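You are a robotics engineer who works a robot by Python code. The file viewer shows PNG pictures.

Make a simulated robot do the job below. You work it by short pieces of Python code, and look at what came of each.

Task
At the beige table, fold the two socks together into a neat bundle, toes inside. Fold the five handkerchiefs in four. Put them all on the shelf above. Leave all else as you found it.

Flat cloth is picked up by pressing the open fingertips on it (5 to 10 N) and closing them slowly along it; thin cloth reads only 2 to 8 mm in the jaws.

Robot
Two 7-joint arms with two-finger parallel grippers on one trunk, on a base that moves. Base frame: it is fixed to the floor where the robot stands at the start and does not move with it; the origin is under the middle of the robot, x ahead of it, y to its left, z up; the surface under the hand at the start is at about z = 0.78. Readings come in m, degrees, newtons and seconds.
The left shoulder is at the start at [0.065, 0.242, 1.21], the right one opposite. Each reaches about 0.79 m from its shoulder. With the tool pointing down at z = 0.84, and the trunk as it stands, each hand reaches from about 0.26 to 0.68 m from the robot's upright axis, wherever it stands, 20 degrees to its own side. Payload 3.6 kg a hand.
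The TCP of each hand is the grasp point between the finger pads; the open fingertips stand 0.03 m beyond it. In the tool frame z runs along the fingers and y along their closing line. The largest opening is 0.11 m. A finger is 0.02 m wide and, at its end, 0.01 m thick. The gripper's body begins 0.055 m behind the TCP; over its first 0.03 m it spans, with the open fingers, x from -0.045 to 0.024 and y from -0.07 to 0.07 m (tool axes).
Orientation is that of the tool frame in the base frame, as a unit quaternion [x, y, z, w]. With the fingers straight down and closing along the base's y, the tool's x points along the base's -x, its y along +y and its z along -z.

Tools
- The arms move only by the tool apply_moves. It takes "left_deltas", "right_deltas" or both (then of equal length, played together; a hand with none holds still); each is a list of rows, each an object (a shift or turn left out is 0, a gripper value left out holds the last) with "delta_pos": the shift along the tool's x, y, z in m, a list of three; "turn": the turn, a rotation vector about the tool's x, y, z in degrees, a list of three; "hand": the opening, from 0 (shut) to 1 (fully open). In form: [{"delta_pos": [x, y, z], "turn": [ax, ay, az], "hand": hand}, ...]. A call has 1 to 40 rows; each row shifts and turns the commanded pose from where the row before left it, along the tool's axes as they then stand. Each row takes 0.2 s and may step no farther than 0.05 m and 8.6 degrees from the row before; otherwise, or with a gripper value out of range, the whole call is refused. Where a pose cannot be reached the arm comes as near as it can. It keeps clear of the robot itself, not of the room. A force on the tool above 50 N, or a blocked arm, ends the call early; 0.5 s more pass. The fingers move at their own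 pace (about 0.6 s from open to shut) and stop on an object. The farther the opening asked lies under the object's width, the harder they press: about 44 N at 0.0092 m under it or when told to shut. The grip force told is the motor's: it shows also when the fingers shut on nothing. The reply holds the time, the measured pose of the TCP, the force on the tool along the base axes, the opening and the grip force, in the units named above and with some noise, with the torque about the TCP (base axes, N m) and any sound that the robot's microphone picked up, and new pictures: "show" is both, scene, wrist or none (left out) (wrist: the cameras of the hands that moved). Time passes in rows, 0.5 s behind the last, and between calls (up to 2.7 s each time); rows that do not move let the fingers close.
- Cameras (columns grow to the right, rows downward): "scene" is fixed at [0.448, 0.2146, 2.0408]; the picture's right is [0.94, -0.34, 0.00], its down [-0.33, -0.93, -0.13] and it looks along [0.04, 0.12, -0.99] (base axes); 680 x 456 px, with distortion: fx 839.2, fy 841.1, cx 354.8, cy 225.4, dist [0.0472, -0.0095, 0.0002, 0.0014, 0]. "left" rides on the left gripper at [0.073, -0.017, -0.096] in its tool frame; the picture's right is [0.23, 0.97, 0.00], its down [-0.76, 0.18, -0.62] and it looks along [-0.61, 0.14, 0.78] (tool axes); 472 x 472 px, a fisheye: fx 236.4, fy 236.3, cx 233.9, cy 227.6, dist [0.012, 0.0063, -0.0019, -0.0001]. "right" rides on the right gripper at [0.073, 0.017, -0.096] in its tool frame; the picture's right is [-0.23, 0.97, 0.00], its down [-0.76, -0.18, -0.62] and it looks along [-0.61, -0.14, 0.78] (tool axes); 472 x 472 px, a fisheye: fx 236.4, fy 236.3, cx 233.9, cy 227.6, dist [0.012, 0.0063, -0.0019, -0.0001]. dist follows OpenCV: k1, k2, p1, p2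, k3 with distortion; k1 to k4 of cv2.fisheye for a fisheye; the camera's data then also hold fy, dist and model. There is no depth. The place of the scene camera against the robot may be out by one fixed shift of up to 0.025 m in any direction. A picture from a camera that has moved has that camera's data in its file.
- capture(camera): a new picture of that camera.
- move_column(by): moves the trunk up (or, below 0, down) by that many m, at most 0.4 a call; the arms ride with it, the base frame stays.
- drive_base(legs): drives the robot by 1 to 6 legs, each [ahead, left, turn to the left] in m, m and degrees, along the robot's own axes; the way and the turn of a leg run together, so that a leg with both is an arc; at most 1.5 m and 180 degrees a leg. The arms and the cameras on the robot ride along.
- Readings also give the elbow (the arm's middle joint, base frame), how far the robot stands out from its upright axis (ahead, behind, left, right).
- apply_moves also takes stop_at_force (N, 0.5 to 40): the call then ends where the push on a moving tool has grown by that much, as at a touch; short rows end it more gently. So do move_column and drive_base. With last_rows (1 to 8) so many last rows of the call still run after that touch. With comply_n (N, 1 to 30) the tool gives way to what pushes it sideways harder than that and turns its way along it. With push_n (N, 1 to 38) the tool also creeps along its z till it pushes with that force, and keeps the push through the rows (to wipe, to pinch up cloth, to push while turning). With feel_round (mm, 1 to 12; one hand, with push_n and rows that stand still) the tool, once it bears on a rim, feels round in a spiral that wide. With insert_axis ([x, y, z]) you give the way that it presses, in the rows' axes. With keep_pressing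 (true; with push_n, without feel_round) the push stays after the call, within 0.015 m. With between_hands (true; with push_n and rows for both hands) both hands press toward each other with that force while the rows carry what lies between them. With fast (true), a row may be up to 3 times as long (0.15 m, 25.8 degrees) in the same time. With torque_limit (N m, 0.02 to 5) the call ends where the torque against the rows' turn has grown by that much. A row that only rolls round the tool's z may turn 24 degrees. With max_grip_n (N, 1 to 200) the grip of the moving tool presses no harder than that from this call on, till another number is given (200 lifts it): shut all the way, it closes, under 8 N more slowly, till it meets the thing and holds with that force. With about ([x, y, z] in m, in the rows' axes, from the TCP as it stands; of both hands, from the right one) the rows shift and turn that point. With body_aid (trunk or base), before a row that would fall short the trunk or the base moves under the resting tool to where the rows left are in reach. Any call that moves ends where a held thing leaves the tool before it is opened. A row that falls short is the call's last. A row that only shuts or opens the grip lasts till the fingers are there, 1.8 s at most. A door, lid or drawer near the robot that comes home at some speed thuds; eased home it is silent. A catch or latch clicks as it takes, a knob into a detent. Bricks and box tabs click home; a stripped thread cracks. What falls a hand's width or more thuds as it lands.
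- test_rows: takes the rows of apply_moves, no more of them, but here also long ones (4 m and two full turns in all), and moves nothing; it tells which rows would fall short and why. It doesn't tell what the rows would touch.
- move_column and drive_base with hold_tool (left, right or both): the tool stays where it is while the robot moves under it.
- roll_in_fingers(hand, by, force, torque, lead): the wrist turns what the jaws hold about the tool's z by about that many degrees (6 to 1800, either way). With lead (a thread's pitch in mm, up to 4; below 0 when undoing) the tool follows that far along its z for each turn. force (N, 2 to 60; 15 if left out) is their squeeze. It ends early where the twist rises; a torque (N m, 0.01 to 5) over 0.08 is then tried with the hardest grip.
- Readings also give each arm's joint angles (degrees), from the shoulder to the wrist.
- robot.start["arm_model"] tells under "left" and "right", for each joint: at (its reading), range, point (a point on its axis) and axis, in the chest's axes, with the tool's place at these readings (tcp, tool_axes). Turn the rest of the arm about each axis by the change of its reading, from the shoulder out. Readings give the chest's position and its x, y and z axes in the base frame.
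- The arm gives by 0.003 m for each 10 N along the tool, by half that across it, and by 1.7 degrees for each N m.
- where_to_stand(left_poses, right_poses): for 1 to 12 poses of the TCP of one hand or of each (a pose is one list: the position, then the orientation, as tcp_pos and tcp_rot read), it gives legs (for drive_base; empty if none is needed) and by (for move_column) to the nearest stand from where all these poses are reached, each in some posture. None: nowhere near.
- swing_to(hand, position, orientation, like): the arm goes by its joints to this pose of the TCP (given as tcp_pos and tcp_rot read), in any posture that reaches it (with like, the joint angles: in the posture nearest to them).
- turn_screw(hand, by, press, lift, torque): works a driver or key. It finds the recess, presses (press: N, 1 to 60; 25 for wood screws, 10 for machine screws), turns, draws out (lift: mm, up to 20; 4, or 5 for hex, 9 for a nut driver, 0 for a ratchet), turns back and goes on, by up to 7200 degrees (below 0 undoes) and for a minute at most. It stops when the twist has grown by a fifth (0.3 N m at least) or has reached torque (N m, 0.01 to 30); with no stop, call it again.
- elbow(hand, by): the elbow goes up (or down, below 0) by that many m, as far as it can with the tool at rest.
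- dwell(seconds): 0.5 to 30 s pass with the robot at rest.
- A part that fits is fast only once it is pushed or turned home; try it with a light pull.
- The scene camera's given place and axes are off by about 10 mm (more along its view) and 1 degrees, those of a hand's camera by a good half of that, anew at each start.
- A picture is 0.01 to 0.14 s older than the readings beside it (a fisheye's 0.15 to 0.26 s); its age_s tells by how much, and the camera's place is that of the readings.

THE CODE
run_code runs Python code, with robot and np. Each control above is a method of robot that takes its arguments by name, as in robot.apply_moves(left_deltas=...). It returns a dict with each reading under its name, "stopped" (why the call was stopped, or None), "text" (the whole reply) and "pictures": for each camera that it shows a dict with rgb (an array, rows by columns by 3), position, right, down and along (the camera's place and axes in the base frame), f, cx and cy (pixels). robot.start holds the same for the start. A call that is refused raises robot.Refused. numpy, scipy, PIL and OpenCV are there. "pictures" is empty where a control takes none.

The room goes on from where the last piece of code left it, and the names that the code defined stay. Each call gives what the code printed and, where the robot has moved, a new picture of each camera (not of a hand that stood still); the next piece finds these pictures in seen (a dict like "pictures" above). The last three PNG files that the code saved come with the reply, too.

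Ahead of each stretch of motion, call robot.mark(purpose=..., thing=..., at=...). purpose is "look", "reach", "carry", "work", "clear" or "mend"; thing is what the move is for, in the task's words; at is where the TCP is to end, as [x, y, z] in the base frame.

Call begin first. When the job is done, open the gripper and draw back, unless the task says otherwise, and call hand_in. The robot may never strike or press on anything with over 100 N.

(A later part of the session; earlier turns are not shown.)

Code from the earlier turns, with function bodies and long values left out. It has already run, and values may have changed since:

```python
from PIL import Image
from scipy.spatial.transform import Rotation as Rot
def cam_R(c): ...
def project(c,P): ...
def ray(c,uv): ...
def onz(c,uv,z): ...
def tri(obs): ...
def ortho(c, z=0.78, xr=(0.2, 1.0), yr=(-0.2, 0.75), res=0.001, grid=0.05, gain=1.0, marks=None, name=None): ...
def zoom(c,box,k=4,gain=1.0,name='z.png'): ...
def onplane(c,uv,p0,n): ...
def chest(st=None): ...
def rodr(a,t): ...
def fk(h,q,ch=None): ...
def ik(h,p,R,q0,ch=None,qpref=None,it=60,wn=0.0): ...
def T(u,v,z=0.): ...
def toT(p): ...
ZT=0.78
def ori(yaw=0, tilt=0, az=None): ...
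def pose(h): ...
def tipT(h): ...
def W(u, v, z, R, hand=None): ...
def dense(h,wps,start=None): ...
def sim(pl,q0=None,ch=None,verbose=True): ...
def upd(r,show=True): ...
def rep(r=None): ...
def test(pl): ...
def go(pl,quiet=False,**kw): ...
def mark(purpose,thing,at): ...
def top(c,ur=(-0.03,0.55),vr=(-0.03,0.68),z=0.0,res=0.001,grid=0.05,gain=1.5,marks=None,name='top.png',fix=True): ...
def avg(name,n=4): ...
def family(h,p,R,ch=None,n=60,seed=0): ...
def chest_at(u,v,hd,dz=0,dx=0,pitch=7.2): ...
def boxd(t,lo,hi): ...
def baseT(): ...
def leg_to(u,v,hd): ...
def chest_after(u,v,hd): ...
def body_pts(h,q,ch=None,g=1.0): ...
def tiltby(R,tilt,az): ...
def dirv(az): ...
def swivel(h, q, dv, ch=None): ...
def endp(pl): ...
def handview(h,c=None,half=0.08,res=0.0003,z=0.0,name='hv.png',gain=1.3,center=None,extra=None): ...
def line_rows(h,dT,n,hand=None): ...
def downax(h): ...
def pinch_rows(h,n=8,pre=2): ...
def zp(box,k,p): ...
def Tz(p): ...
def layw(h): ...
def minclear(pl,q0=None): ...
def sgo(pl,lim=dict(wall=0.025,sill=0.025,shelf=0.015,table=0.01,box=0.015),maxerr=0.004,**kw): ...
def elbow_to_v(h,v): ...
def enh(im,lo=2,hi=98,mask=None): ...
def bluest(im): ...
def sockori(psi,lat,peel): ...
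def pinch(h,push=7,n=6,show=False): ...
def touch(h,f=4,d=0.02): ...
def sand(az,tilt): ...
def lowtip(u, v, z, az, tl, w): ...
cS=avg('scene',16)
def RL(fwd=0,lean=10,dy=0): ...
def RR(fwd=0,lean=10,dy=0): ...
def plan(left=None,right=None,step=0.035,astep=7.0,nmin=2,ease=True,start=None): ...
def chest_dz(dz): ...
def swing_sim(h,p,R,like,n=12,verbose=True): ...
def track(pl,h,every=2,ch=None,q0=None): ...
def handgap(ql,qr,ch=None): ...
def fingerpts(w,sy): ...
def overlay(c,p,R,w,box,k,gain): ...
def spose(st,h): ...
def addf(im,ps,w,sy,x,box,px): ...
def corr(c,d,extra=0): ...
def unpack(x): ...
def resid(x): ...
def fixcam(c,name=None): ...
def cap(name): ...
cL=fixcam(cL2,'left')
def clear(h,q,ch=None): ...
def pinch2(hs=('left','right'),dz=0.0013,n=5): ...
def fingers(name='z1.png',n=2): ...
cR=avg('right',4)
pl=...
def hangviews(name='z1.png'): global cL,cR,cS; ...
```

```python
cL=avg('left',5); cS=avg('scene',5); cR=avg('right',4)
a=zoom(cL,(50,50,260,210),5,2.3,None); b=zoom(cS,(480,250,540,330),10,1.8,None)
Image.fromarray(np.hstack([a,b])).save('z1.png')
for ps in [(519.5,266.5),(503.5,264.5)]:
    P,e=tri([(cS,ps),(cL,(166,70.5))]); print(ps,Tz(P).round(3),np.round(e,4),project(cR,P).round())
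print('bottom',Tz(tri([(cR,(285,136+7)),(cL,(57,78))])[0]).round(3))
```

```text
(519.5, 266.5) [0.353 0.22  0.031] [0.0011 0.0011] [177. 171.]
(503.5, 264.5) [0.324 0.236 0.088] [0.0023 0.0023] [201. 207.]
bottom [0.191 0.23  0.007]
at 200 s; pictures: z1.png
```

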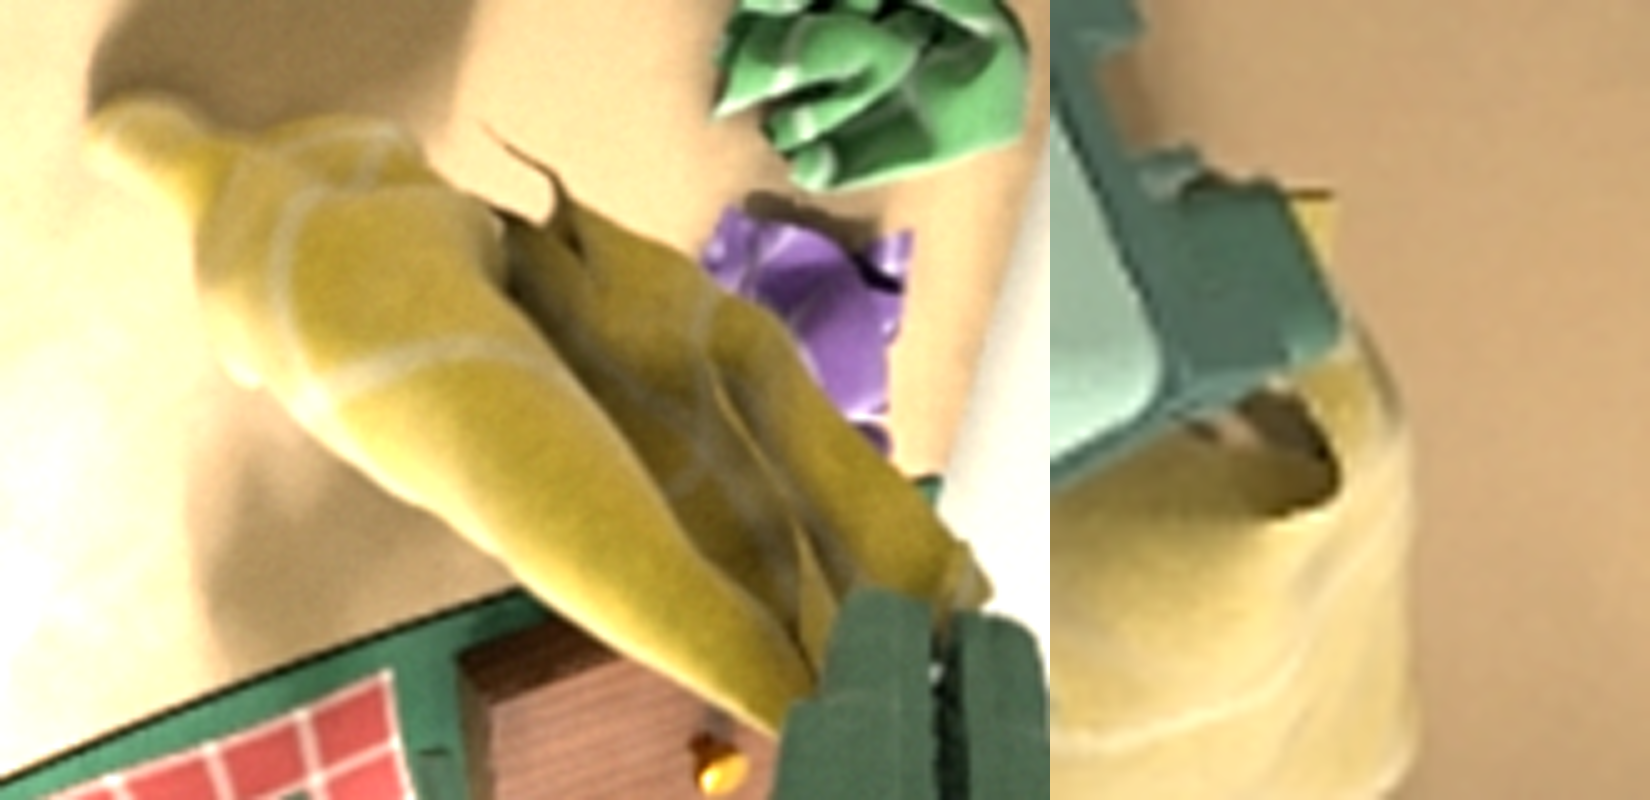

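```python
R0_=pose('left')[1]
def yawed(R,a): return Rot.from_euler('z',a,degrees=True).as_matrix()@R
for a,u,v in [(-60,0.22,0.24),(-75,0.21,0.24),(-75,0.23,0.22)]:
    pl=plan(left=[W(u,v,0.315,yawed(R0_,a))],step=0.03,astep=6); sim(pl)
```

```text
left n 12 err 0.0000 q [  54.   28.  -12.  112.  134. -136.  -48.] elbowT [0.03  0.477 1.028] {'wall': (0.103, 'upper'), 'sill': (0.053, 'upper'), 'shelf': (0.077, 'cam'), 'box': (0.355, 'finger'), 'table': (0.159, 'upper')}
left n 15 err 0.0001 q [  57.   30.  -16.  105.  147. -141.  -58.] elbowT [0.039 0.481 1.044] {'wall': (0.099, 'upper'), 'sill': (0.055, 'upper'), 'shelf': (0.055, 'cam'), 'box': (0.355, 'finger'), 'table': (0.158, 'upper')}
left n 15 err 0.0001 q [  60.   25.  -18.  100.  143. -141.  -59.] elbowT [0.054 0.46  1.048] {'wall': (0.12, 'upper'), 'sill': (0.074, 'upper'), 'shelf': (0.036, 'cam'), 'box': (0.355, 'finger'), 'table': (0.159, 'upper')}
at 200 s; pictures: none, as the robot has not moved
```

```python
pl=plan(left=[W(0.215,0.24,0.315,yawed(R0_,-70))],step=0.03,astep=5)
mark('work','yellow handkerchief: turn its corner to the right hand',pl['left']['p'][-1])
sgo(pl); upd(robot.dwell(seconds=1.0),False)
hangviews(); zoom(cS,(380,220,560,400),4,1.9,'z2.png');
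```

```text
| left joints allow a turn about the tool's z of: [130.0, -270.0]
  | stops so far: 1
left tip [0.2146 0.2399 0.3153] w 0.0016 F [-0.4, -0.1, -1.2] elbowT [0.035 0.487 1.043] q [57, 31, -16, 107, 141, -136, -57]
right tip [0.245  0.0397 0.1104] w 0.0374 F [-0.1, 0.3, 0.4] elbowT [-0.007 -0.286  0.988] q [44, 30, -41, 93, 106, -82, -34]
at 204 s; pictures: scene, left, z1.png, z2.png
```

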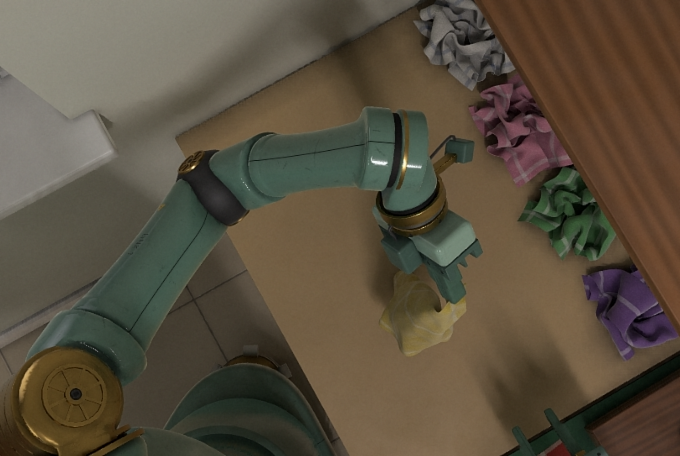

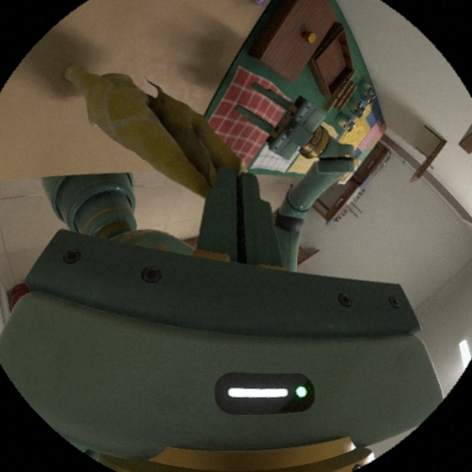

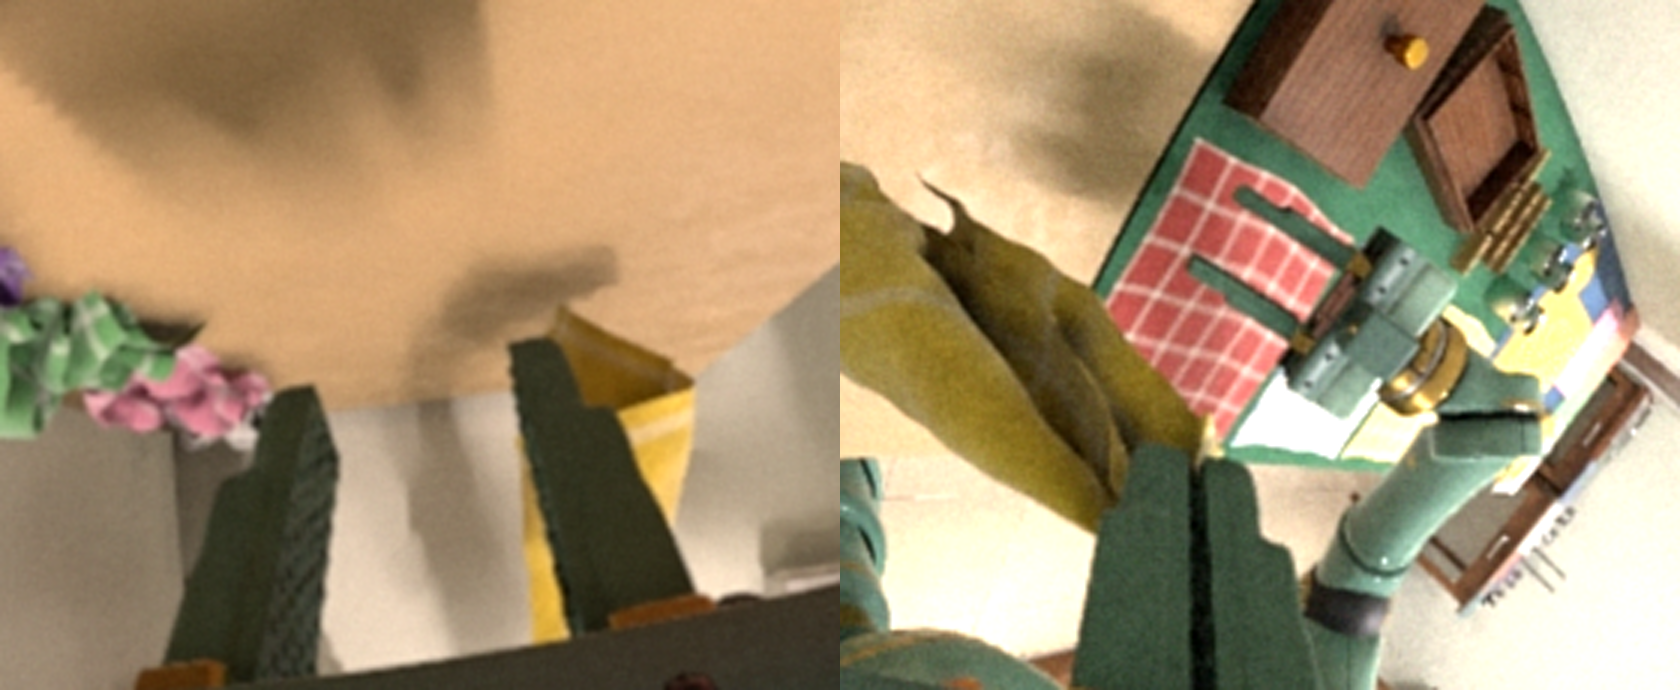

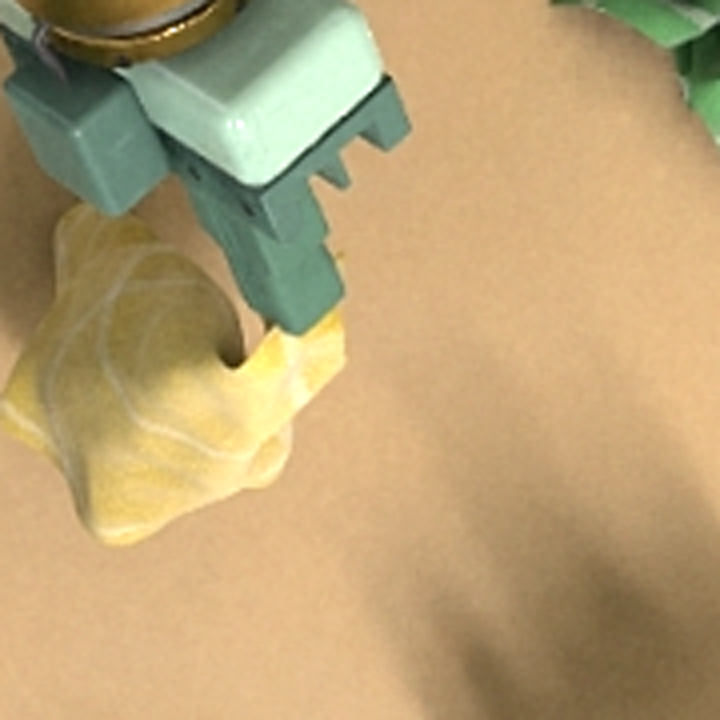

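```python
cL=avg('left',5); cS=avg('scene',5); cR=avg('right',4)
a=zoom(cL,(50,50,260,210),5,2.6,None); b=zoom(cS,(420,265,480,345),10,1.6,None)
Image.fromarray(np.hstack([a,b])).save('z1.png')
P,e=tri([(cS,(464.8,283.7)),(cL,(146.3,78.7))]); print(Tz(P).round(3),np.round(e,4),project(cR,P).round())
print(Tz(cL['position']).round(3),Tz(cR['position']).round(3))
```

```text
[0.243 0.244 0.175] [0.0085 0.0085] [261. 260.]
[0.271 0.353 0.387] [ 0.229 -0.104  0.135]
at 204 s; pictures: z1.png
```

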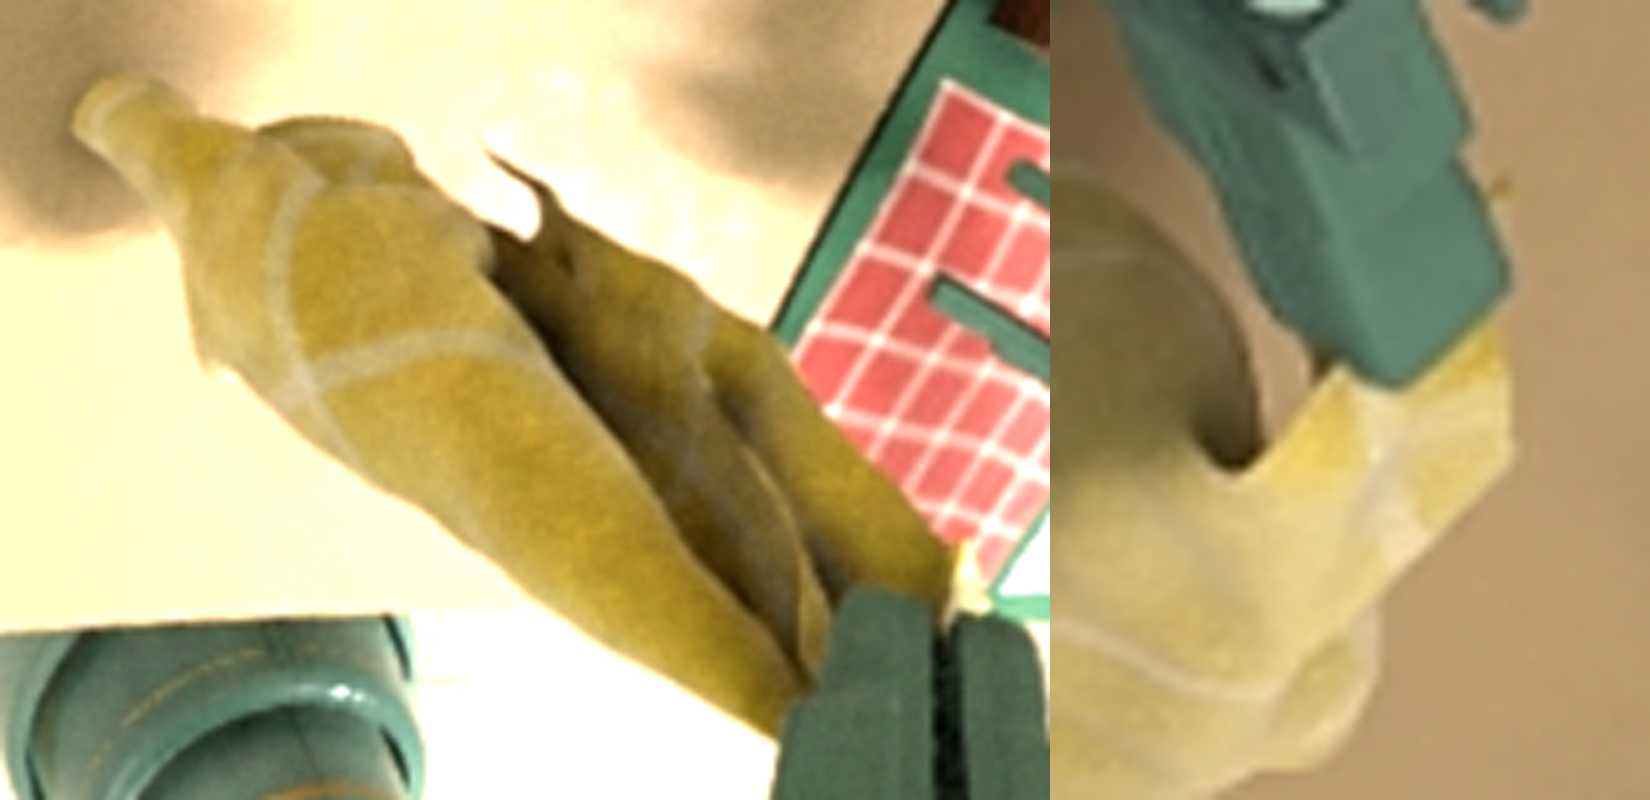

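```python
for z in (0.08,0.10,0.12): print(Tz(onz(cL,(146.3,78.7),ZT+z)).round(3))
pl=plan(right=[W(0.222,0.11,0.115,RR(3,58),0.75)],step=0.025)
mark('reach','yellow handkerchief (hanging corner)',W(0.235,0.21,0.11,RR(3,58))[0])
sim(pl); sgo(pl)
cR=avg('right',4); zoom(cR,(120,90,380,290),4,1.5,'z1.png');
```

```text
[0.22  0.202 0.08 ]
[0.223 0.212 0.1  ]
[0.227 0.222 0.12 ]
right n 5 err 0.0001 q [ 41.  22. -42.  93. 103. -76. -34.] elbowT [-0.012 -0.249  0.964] {'wall': (0.539, 'finger'), 'sill': (0.526, 'finger'), 'shelf': (0.184, 'body'), 'box': (0.086, 'finger'), 'table': (0.093, 'cam')}
  | right joints allow a turn about the tool's z of: [250.0, -140.0]
  | stops so far: 1
left tip [0.2151 0.24   0.3147] w 0.0016 F [-0.1, -0.2, -1.0] elbowT [0.035 0.486 1.043] q [57, 30, -16, 107, 141, -136, -57]
right tip [0.2212 0.1097 0.1148] w 0.0824 F [0.1, -0.3, 0.7] elbowT [-0.011 -0.251  0.965] q [41, 23, -42, 94, 104, -76, -34]
at 206 s; pictures: scene, right, z1.png
```

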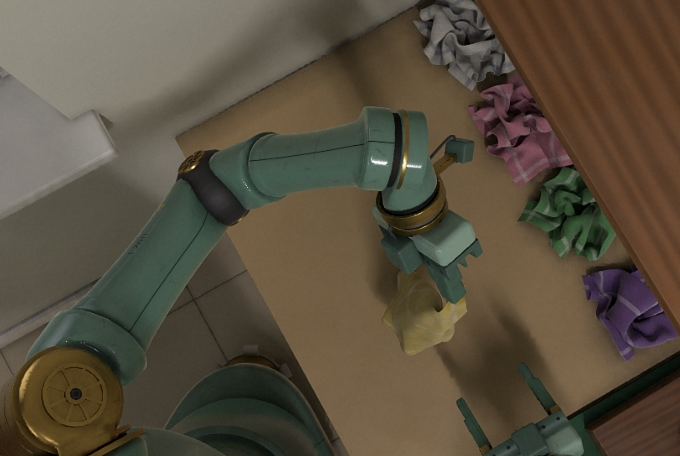

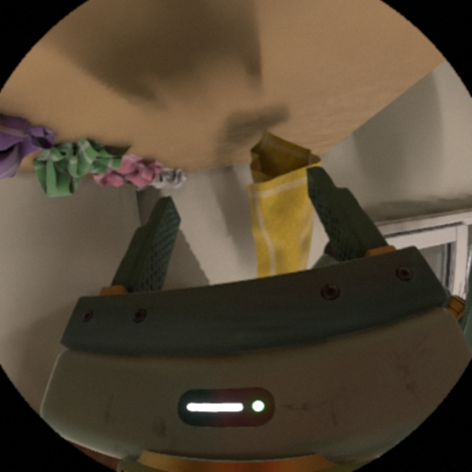

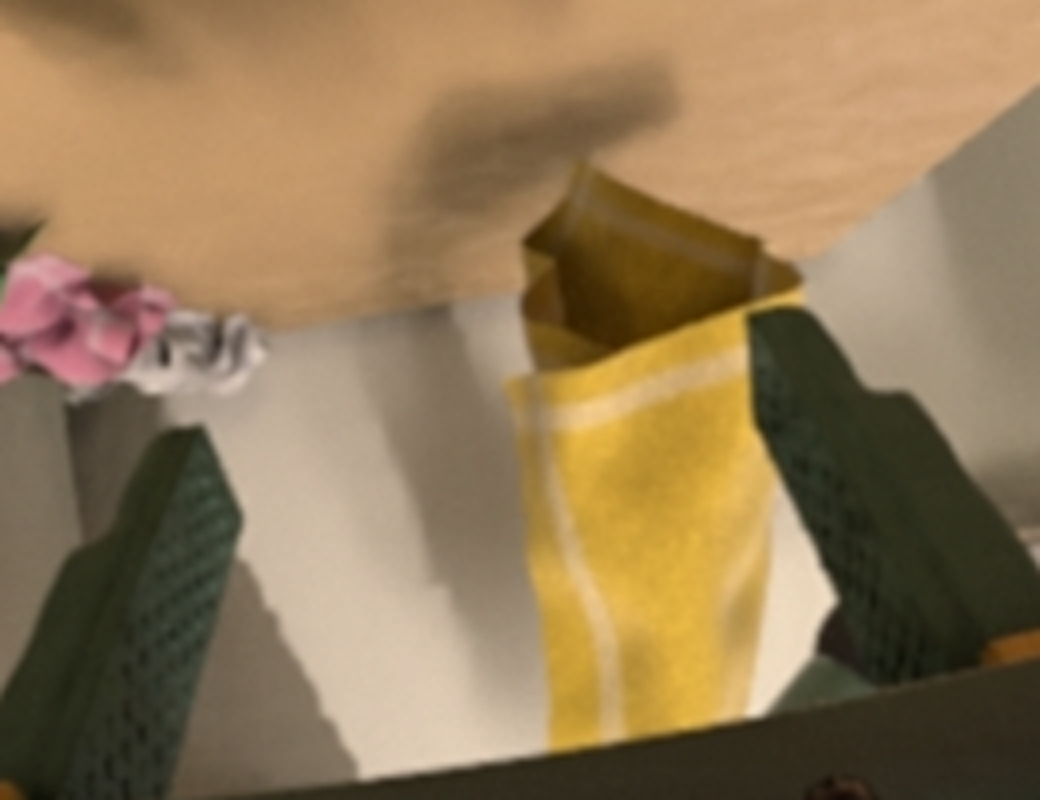

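```python
P,e=tri([(cR,(246.4,184.6)),(cL,(146.3,78.7))]); print(Tz(P).round(3),np.round(e,4))
for fwd,lean,dy,u,v in [(40,-35,0,0.25,0.31),(40,-35,-30,0.24,0.29),(30,-40,-45,0.25,0.27),(20,-40,-60,0.25,0.25),(10,-42,-70,0.25,0.24)]:
    pl=plan(left=[W(u,v,0.32,RL(fwd,lean,dy))],step=0.03,astep=6); print(fwd,lean,dy); sim(pl)
```

```text
[0.222 0.213 0.102] [0.0015 0.0015]
40 -35 0
left n 20 err 0.0001 q [ 114.   30. -101.  118.  129. -156.   69.] elbowT [0.085 0.467 1.276] {'wall': (0.057, 'upper'), 'sill': (0.029, 'upper'), 'shelf': (0.061, 'cam'), 'box': (0.383, 'finger'), 'table': (0.189, 'upper')}
40 -35 -30
left n 15 err 0.0001 q [  84.   40.  -67.  135.  108. -159.   34.] elbowT [0.063 0.514 1.15 ] {'wall': (0.064, 'upper'), 'sill': (0.029, 'upper'), 'shelf': (0.061, 'cam'), 'box': (0.383, 'finger'), 'table': (0.186, 'upper')}
30 -40 -45
left n 14 err 0.0001 q [  82.   36.  -63.  131.  106. -157.   13.] elbowT [0.071 0.498 1.139] {'wall': (0.079, 'upper'), 'sill': (0.043, 'upper'), 'shelf': (0.061, 'cam'), 'box': (0.383, 'finger'), 'table': (0.19, 'upper')}
20 -40 -60
left n 12 err 0.0000 q [  79.   33.  -57.  129.  108. -155.   -9.] elbowT [0.075 0.486 1.126] {'wall': (0.089, 'upper'), 'sill': (0.05, 'upper'), 'shelf': (0.061, 'cam'), 'box': (0.38, 'finger'), 'table': (0.191, 'upper')}
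10 -42 -70
left n 12 err 0.0000 q [  81.   32.  -59.  127.  111. -157.  -18.] elbowT [0.083 0.476 1.135] {'wall': (0.093, 'upper'), 'sill': (0.05, 'upper'), 'shelf': (0.061, 'cam'), 'box': (0.373, 'finger'), 'table': (0.191, 'upper')}
at 206 s; pictures: none, as the robot has not moved
```

```python
pl=plan(left=[W(0.25,0.265,0.322,RL(26,-40,-48))],step=0.03,astep=6)
mark('work','yellow handkerchief: hang it open',pl['left']['p'][-1])
test(pl); sgo(pl); upd(robot.dwell(seconds=0.5),False)
hangviews(); zoom(cS,(400,200,580,380),4,1.9,'z2.png');
```

```text
test: every row is in reach
  | left joints allow a turn about the tool's z of: [180.0, -170.0]
  | stops so far: 1
left tip [0.2496 0.265  0.322 ] w 0.0016 F [-0.6, 0.0, -0.1] elbowT [0.073 0.506 1.182] q [92, 38, -72, 130, 104, -144, 4]
right tip [0.2211 0.1102 0.1144] w 0.0824 F [0.3, 0.0, 0.6] elbowT [-0.012 -0.251  0.966] q [41, 23, -42, 93, 104, -76, -35]
at 210 s; pictures: scene, left, z1.png, z2.png
```

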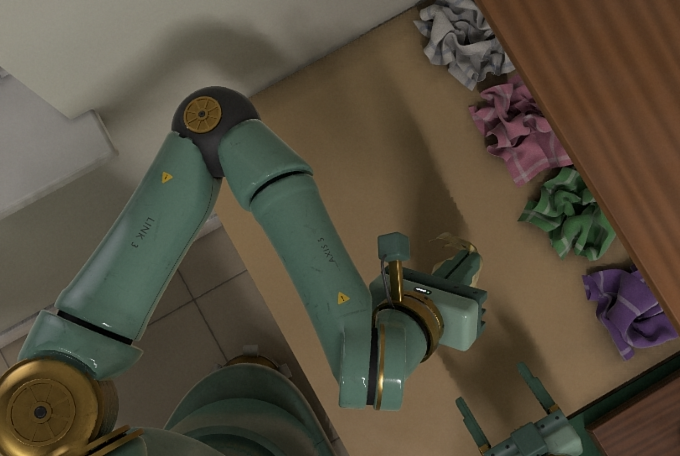

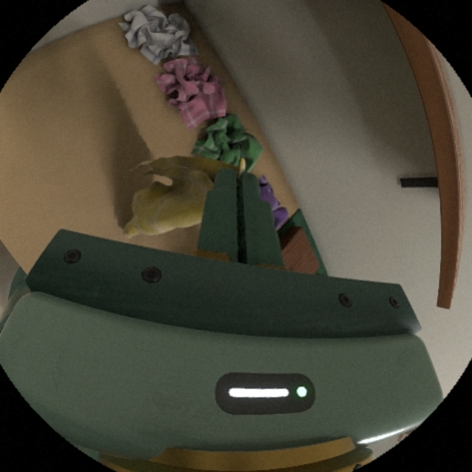

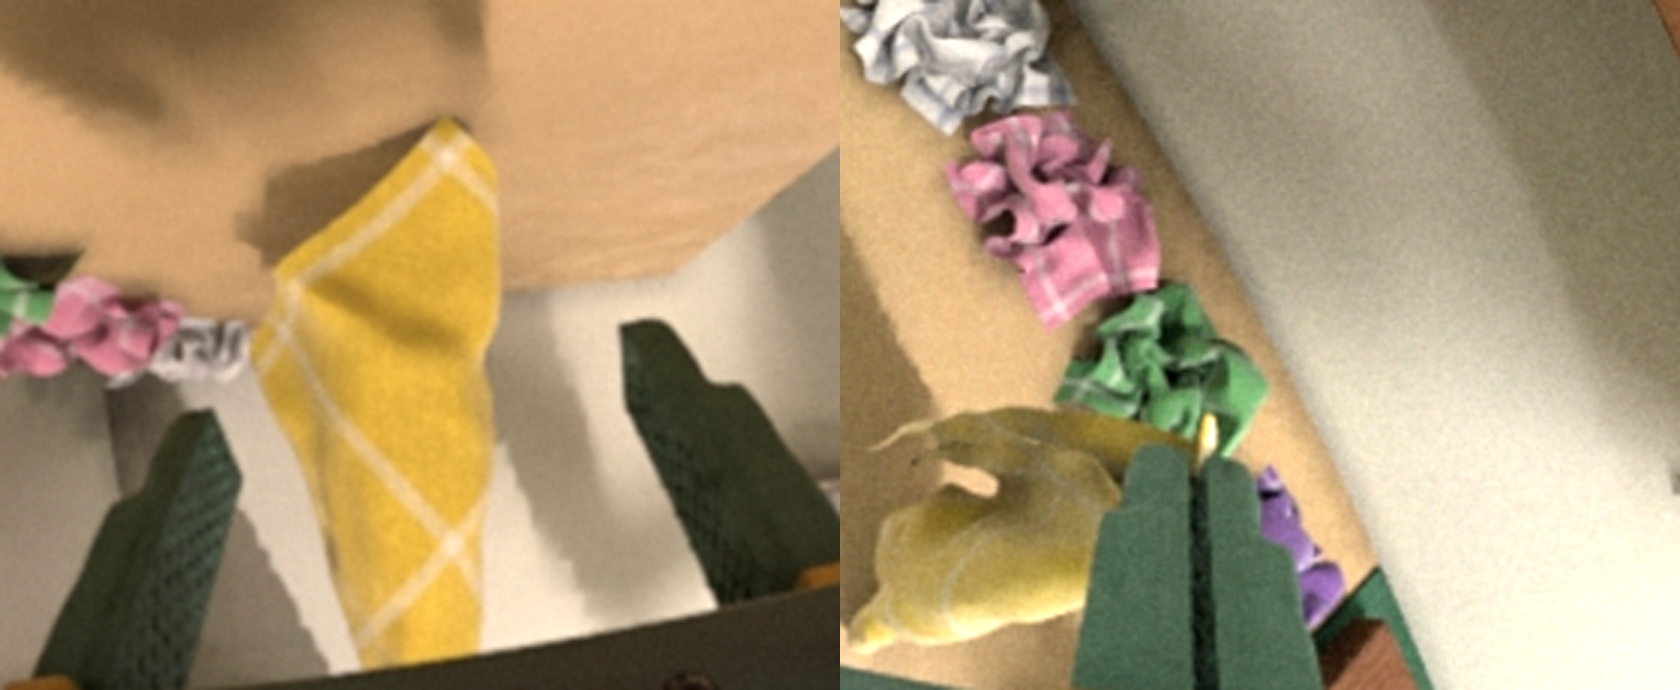

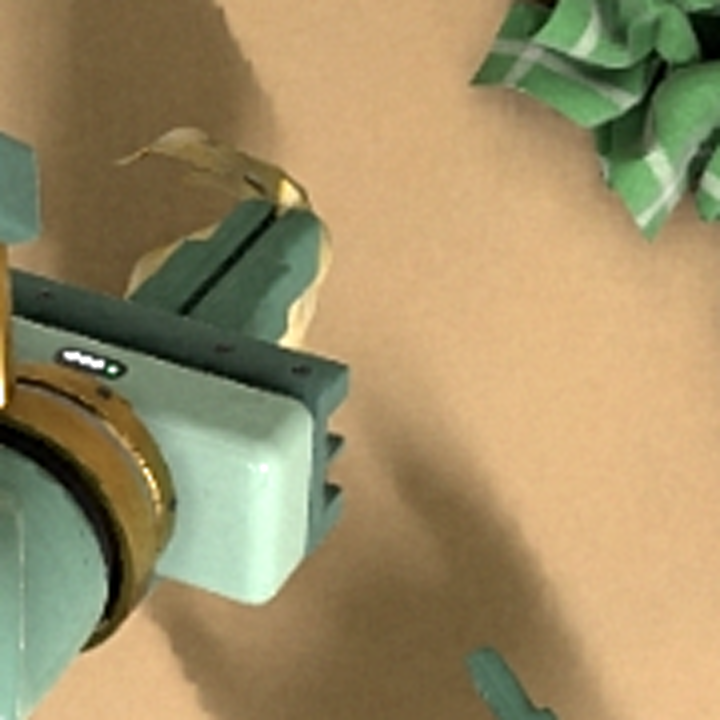

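```python
print('bottom',Tz(onz(cR,(248,100),ZT+0.002)).round(3))
print('S1',[Tz(onz(cL,(128.3,169),ZT+z)).round(3).tolist() for z in(0.08,0.1)],Tz(tri([(cL,(128.3,169)),(cS,(429,240.5))])[0]).round(3))
A_=np.array([0.318,0.295]); d_=dirv(235)
def hl(hh): return A_+d_*(0.325-hh)*0.97
pl=plan(left=[W(0.30,0.29,0.338,RL(30,-32,-42)),W(*hl(0.30),0.305,RL(30,-28,-40)),W(*hl(0.2),0.2,RL(22,-20,-38)),W(*hl(0.1),0.1,RL(12,-10,-36)),W(*hl(0.012),0.012,RL(4,0,-35))],
        right=[W(0.19,-0.02,0.13,RR(3,40),0.5),W(0.15,-0.13,0.13,RR(3,20),0.3)],step=0.03,astep=6)
track(pl,'left',3); q=sim(pl); print(handgap(q['left'],q['right'])); test(pl)
```

```text
bottom [0.205 0.225 0.002]
S1 [[0.254, 0.32, 0.08], [0.25, 0.319, 0.1]] [0.245 0.315 0.122]
0 [  91.   38.  -72.  129.  103. -144.    4.] [0.073 0.505 1.182] 0.133 0.075 0.0
3 [  84.   39.  -58.  118.   96. -133.  -13.] [0.065 0.513 1.156] 0.109 0.067 0.0
6 [  77.   34.  -62.  117.   91. -129.  -11.] [0.071 0.488 1.118] 0.099 0.092 0.0
9 [  74.   28.  -69.  117.   92. -132.   -1.] [0.079 0.457 1.095] 0.113 0.123 0.0
12 [  69.   21.  -73.  111.   92. -130.    1.] [0.08  0.417 1.065] 0.132 0.163 0.0
15 [  63.   13.  -75.  103.   88. -125.   -2.] [0.07  0.376 1.03 ] 0.152 0.204 0.0
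18 [  56.    6.  -76.   92.   84. -117.   -8.] [0.05  0.337 0.999] 0.175 0.243 0.0
left n 19 err 0.0002 q [  55.    5.  -76.   90.   83. -115.  -10.] elbowT [0.047 0.332 0.996] {'wall': (0.066, 'upper'), 'sill': (0.098, 'upper'), 'shelf': (0.065, 'body'), 'box': (0.126, 'body'), 'table': (0.089, 'body')}
right n 19 err 0.0002 q [ 47.  60. -46. 121. 110. -99. -10.] elbowT [-0.065 -0.407  1.078] {'wall': (0.538, 'finger'), 'sill': (0.516, 'finger'), 'shelf': (0.186, 'body'), 'box': (0.103, 'finger'), 'table': (0.092, 'cam')}
(0.119, 'fore', 'body')
test: every row is in reach
at 212 s; pictures: scene
```

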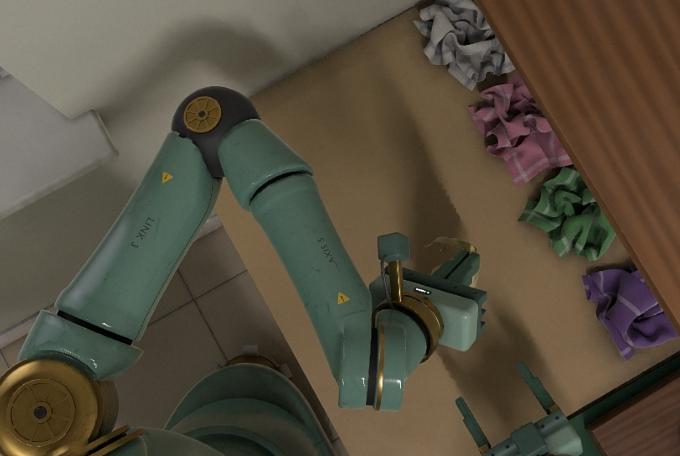

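```python
mark('mend','yellow handkerchief: lay it down to get at its corners',pl['left']['p'][-1])
sgo(pl)
cS=avg('scene',6); top(cS,ur=(0.02,0.42),vr=(-0.02,0.40),res=0.0005,z=0.008,gain=1.8,grid=0.02,name='z2.png');
```

```text
| left joints allow a turn about the tool's z of: [160.0, -190.0]
  | right joints allow a turn about the tool's z of: [180.0, -170.0]
  | stops so far: 1
left tip [0.1429 0.0445 0.0133] w 0.0016 F [-0.3, 0.9, 1.4] elbowT [0.049 0.331 0.998] q [56, 5, -77, 90, 84, -115, -9]
right tip [ 0.1503 -0.1304  0.1292] w 0.0334 F [0.0, -0.1, 0.1] elbowT [-0.065 -0.408  1.079] q [47, 60, -46, 122, 110, -98, -10]
at 217 s; pictures: scene, right, left, z2.png
```

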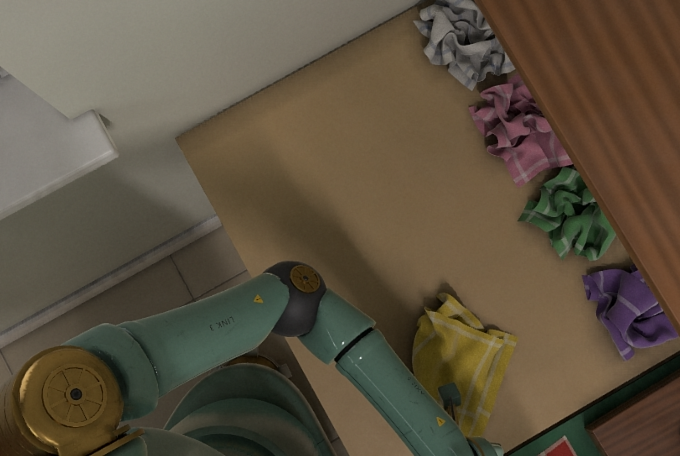

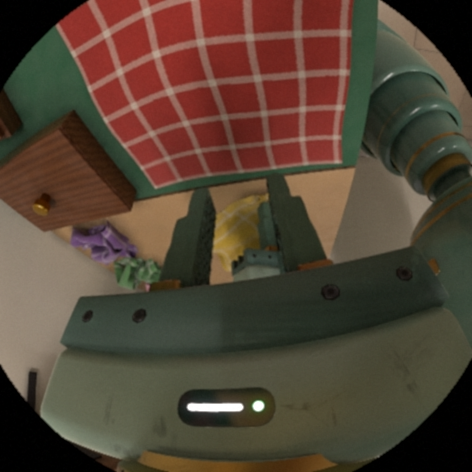

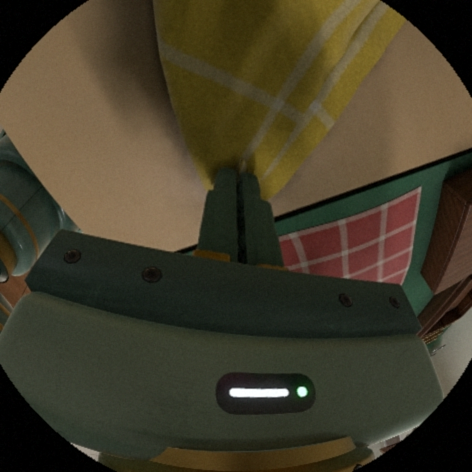

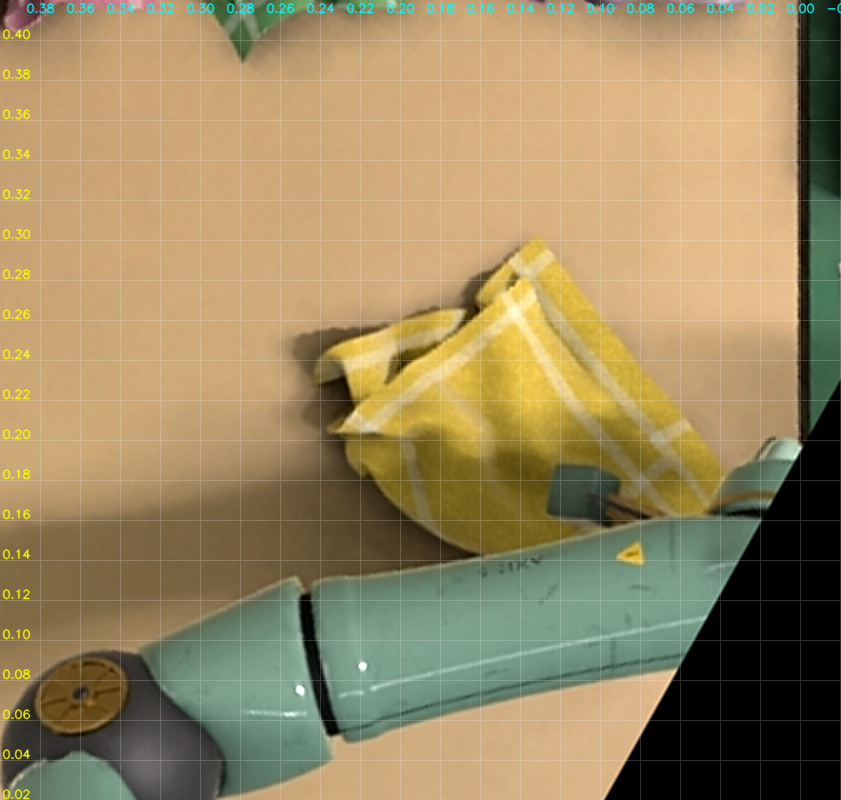

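```python
import inspect
rep()
```

```text
left tip [0.1429 0.0445 0.0133] w 0.0016 F [-0.3, 0.9, 1.4] elbowT [0.049 0.331 0.998] q [56, 5, -77, 90, 84, -115, -9]
right tip [ 0.1503 -0.1304  0.1292] w 0.0334 F [0.0, -0.1, 0.1] elbowT [-0.065 -0.408  1.079] q [47, 60, -46, 122, 110, -98, -10]
at 217 s; pictures: none, as the robot has not moved
```

```python
cS=avg('scene',4); cL=avg('left',3); cR=avg('right',3)
top(cS,(-0.03,0.62),(-0.1,0.68),res=0.0008,name='top.png',fix=False)
Image.fromarray(np.hstack([zoom(cL,(0,0,472,472),2,1.8,None),zoom(cR,(0,0,472,472),2,1.5,None)])).save('z1.png')
zoom(cS,(0,0,680,456),2,1.2,'z2.png');
```

```text
at 217 s; pictures: top.png, z1.png, z2.png
```

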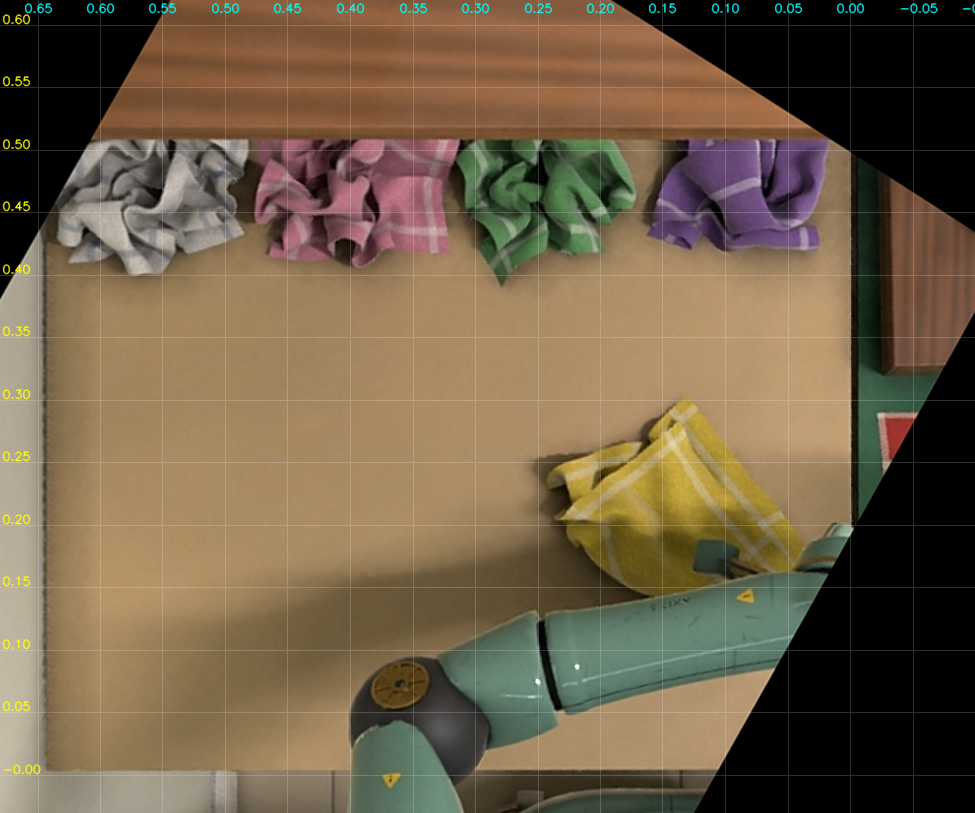

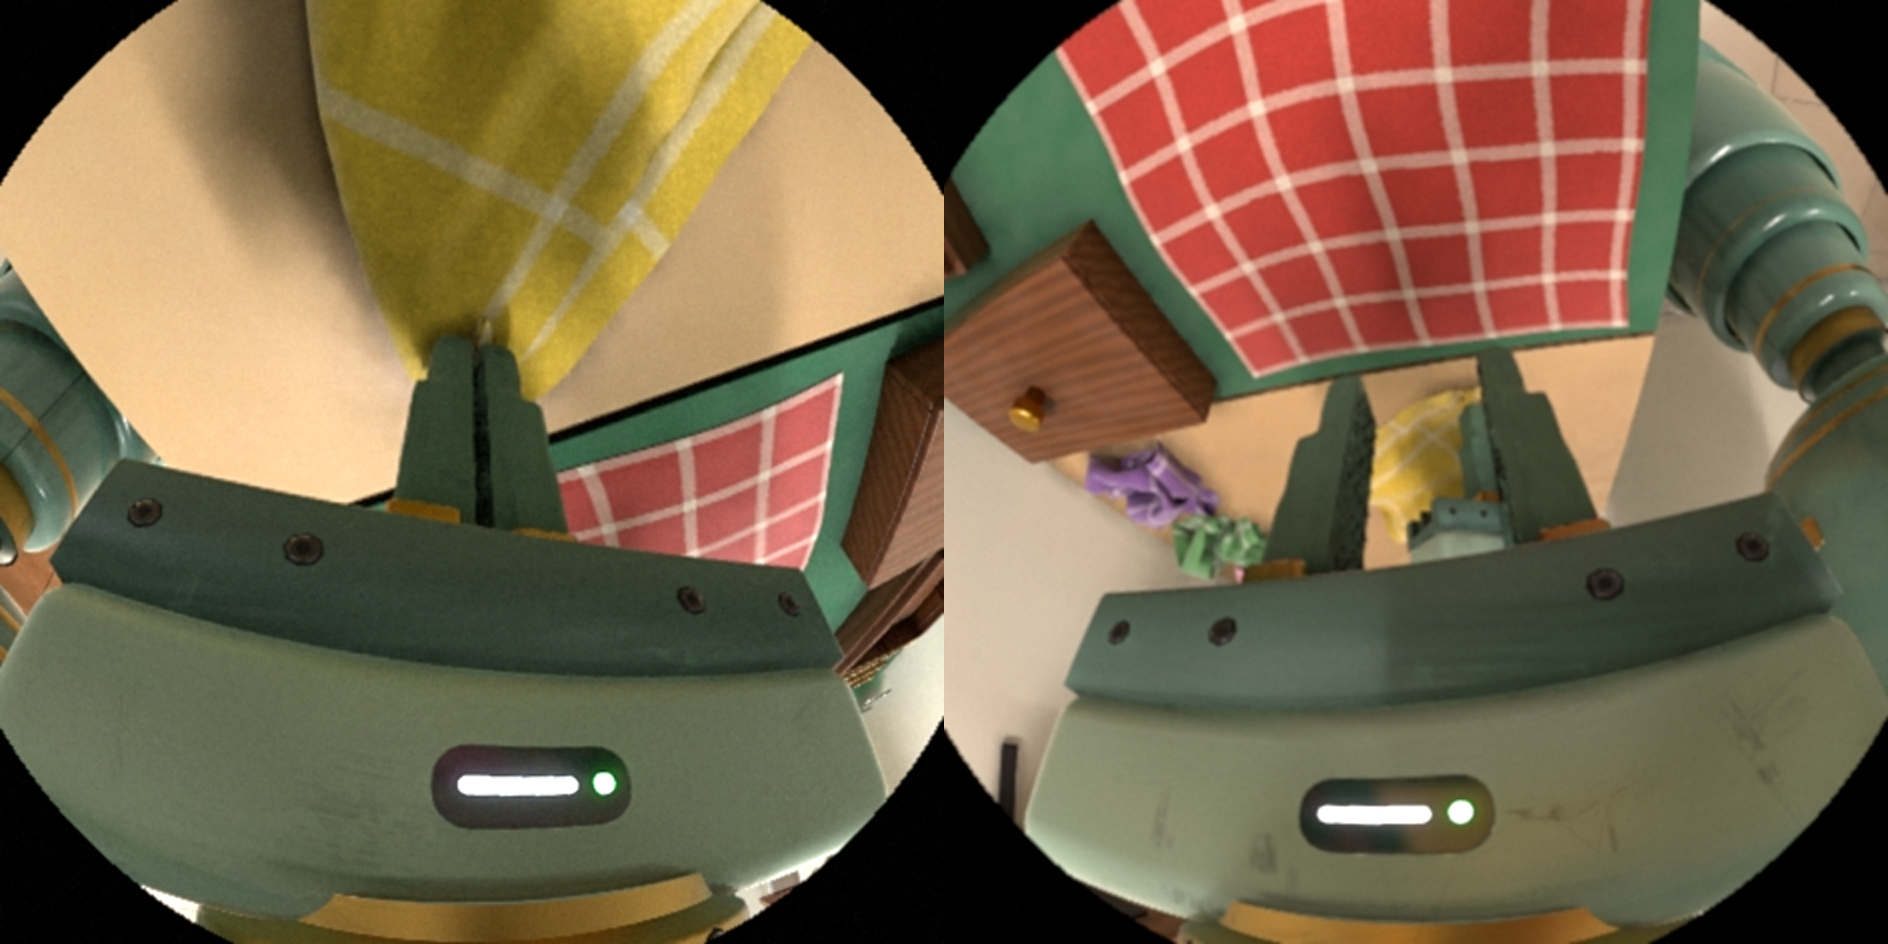

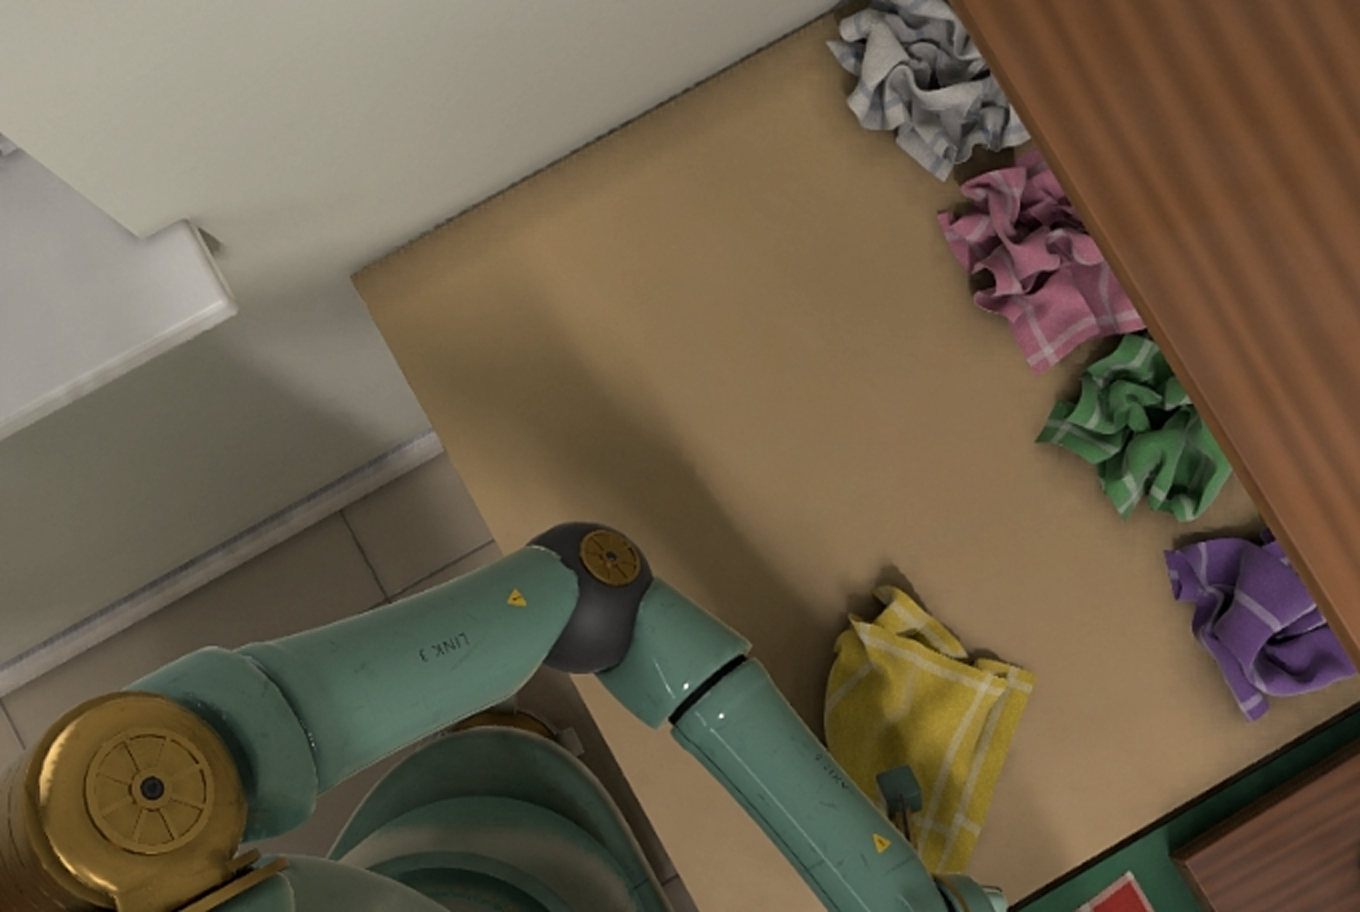

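```python
cS=avg('scene',8)
top(cS,(0.12,0.33),(0.0,0.28),res=0.00025,grid=0.02,name='top.png',fix=False)
zoom(cR,(190,170,290,290),8,1.6,'z1.png')
Rn=RL(4,0,-35); Ra=RL(0,0,-54)
pl=plan(left=[W(0.141,0.042,0.014,Rn,0.22),W(0.15,0.048,0.05,RL(3,0,-38),0.3),W(0.265,0.125,0.055,Ra,0.36)])
sim(pl); track(pl,'left')
print(robot.start['arm_model']['left'] if 0 else [j['range'] for j in robot.start['arm_model']['left']['joints']] if isinstance(robot.start['arm_model']['left'],dict) and 'joints' in robot.start['arm_model']['left'] else robot.start['arm_model']['left'])
```

```text
left n 7 err 0.0000 q [  65.    8.  -66.   72.   93. -118.  -49.] elbowT [0.081 0.348 1.043] {'wall': (0.231, 'upper'), 'sill': (0.174, 'upper'), 'shelf': (0.111, 'fore'), 'box': (0.118, 'body'), 'table': (0.091, 'body')}
0 [  56.    5.  -77.   90.   84. -115.   -9.] [0.049 0.332 0.998] 0.179 0.246 0.0
2 [  60.    5.  -76.   92.   92. -121.   -8.] [0.065 0.332 1.017] 0.182 0.246 0.0
4 [  62.    7.  -72.   87.   94. -121.  -22.] [0.071 0.342 1.026] 0.176 0.238 0.0
6 [  64.    8.  -67.   75.   94. -119.  -43.] [0.079 0.349 1.039] 0.174 0.231 0.0
{'at': [37.72, 76.6, -31.64, 117.15, 118.15, -116.31, 72.45], 'range': [[-66.0, 170.0], [-23.0, 147.0], [-147.0, 147.0], [2.0, 144.0], [-164.0, 164.0], [-164.0, 164.0], [-172.0, 172.0]], 'point': [[0.0194, 0.1734, 0.0002], [0.0194, 0.2415, 0.0003], [0.0327, 0.3325, -0.0169], [0.0924, 0.5414, -0.0534], [0.184, 0.5142, -0.0393], [0.3431, 0.406, -0.0024], [0.3503, 0.4061, -0.0569]], 'axis': [[0.0, -1.0, -0.0002], [0.7907, -0.0001, 0.6122], [-0.1419, -0.9728, 0.1831], [0.0922, -0.1972, -0.976], [-0.8122, 0.5522, -0.1883], [-0.8837, -0.2618, 0.3879], [-0.1301, -0.0021, 0.9915]], 'slides': [False, False, False, False, False, False, False], 'tcp': [0.3678, 0.4064, -0.1908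], 'tool_axes': [[-0.9915, 0.0004, -0.1301], [0.0001, 1.0, 0.0022], [0.1301, 0.0021, -0.9915]]}
at 217 s; pictures: top.png, z1.png
```

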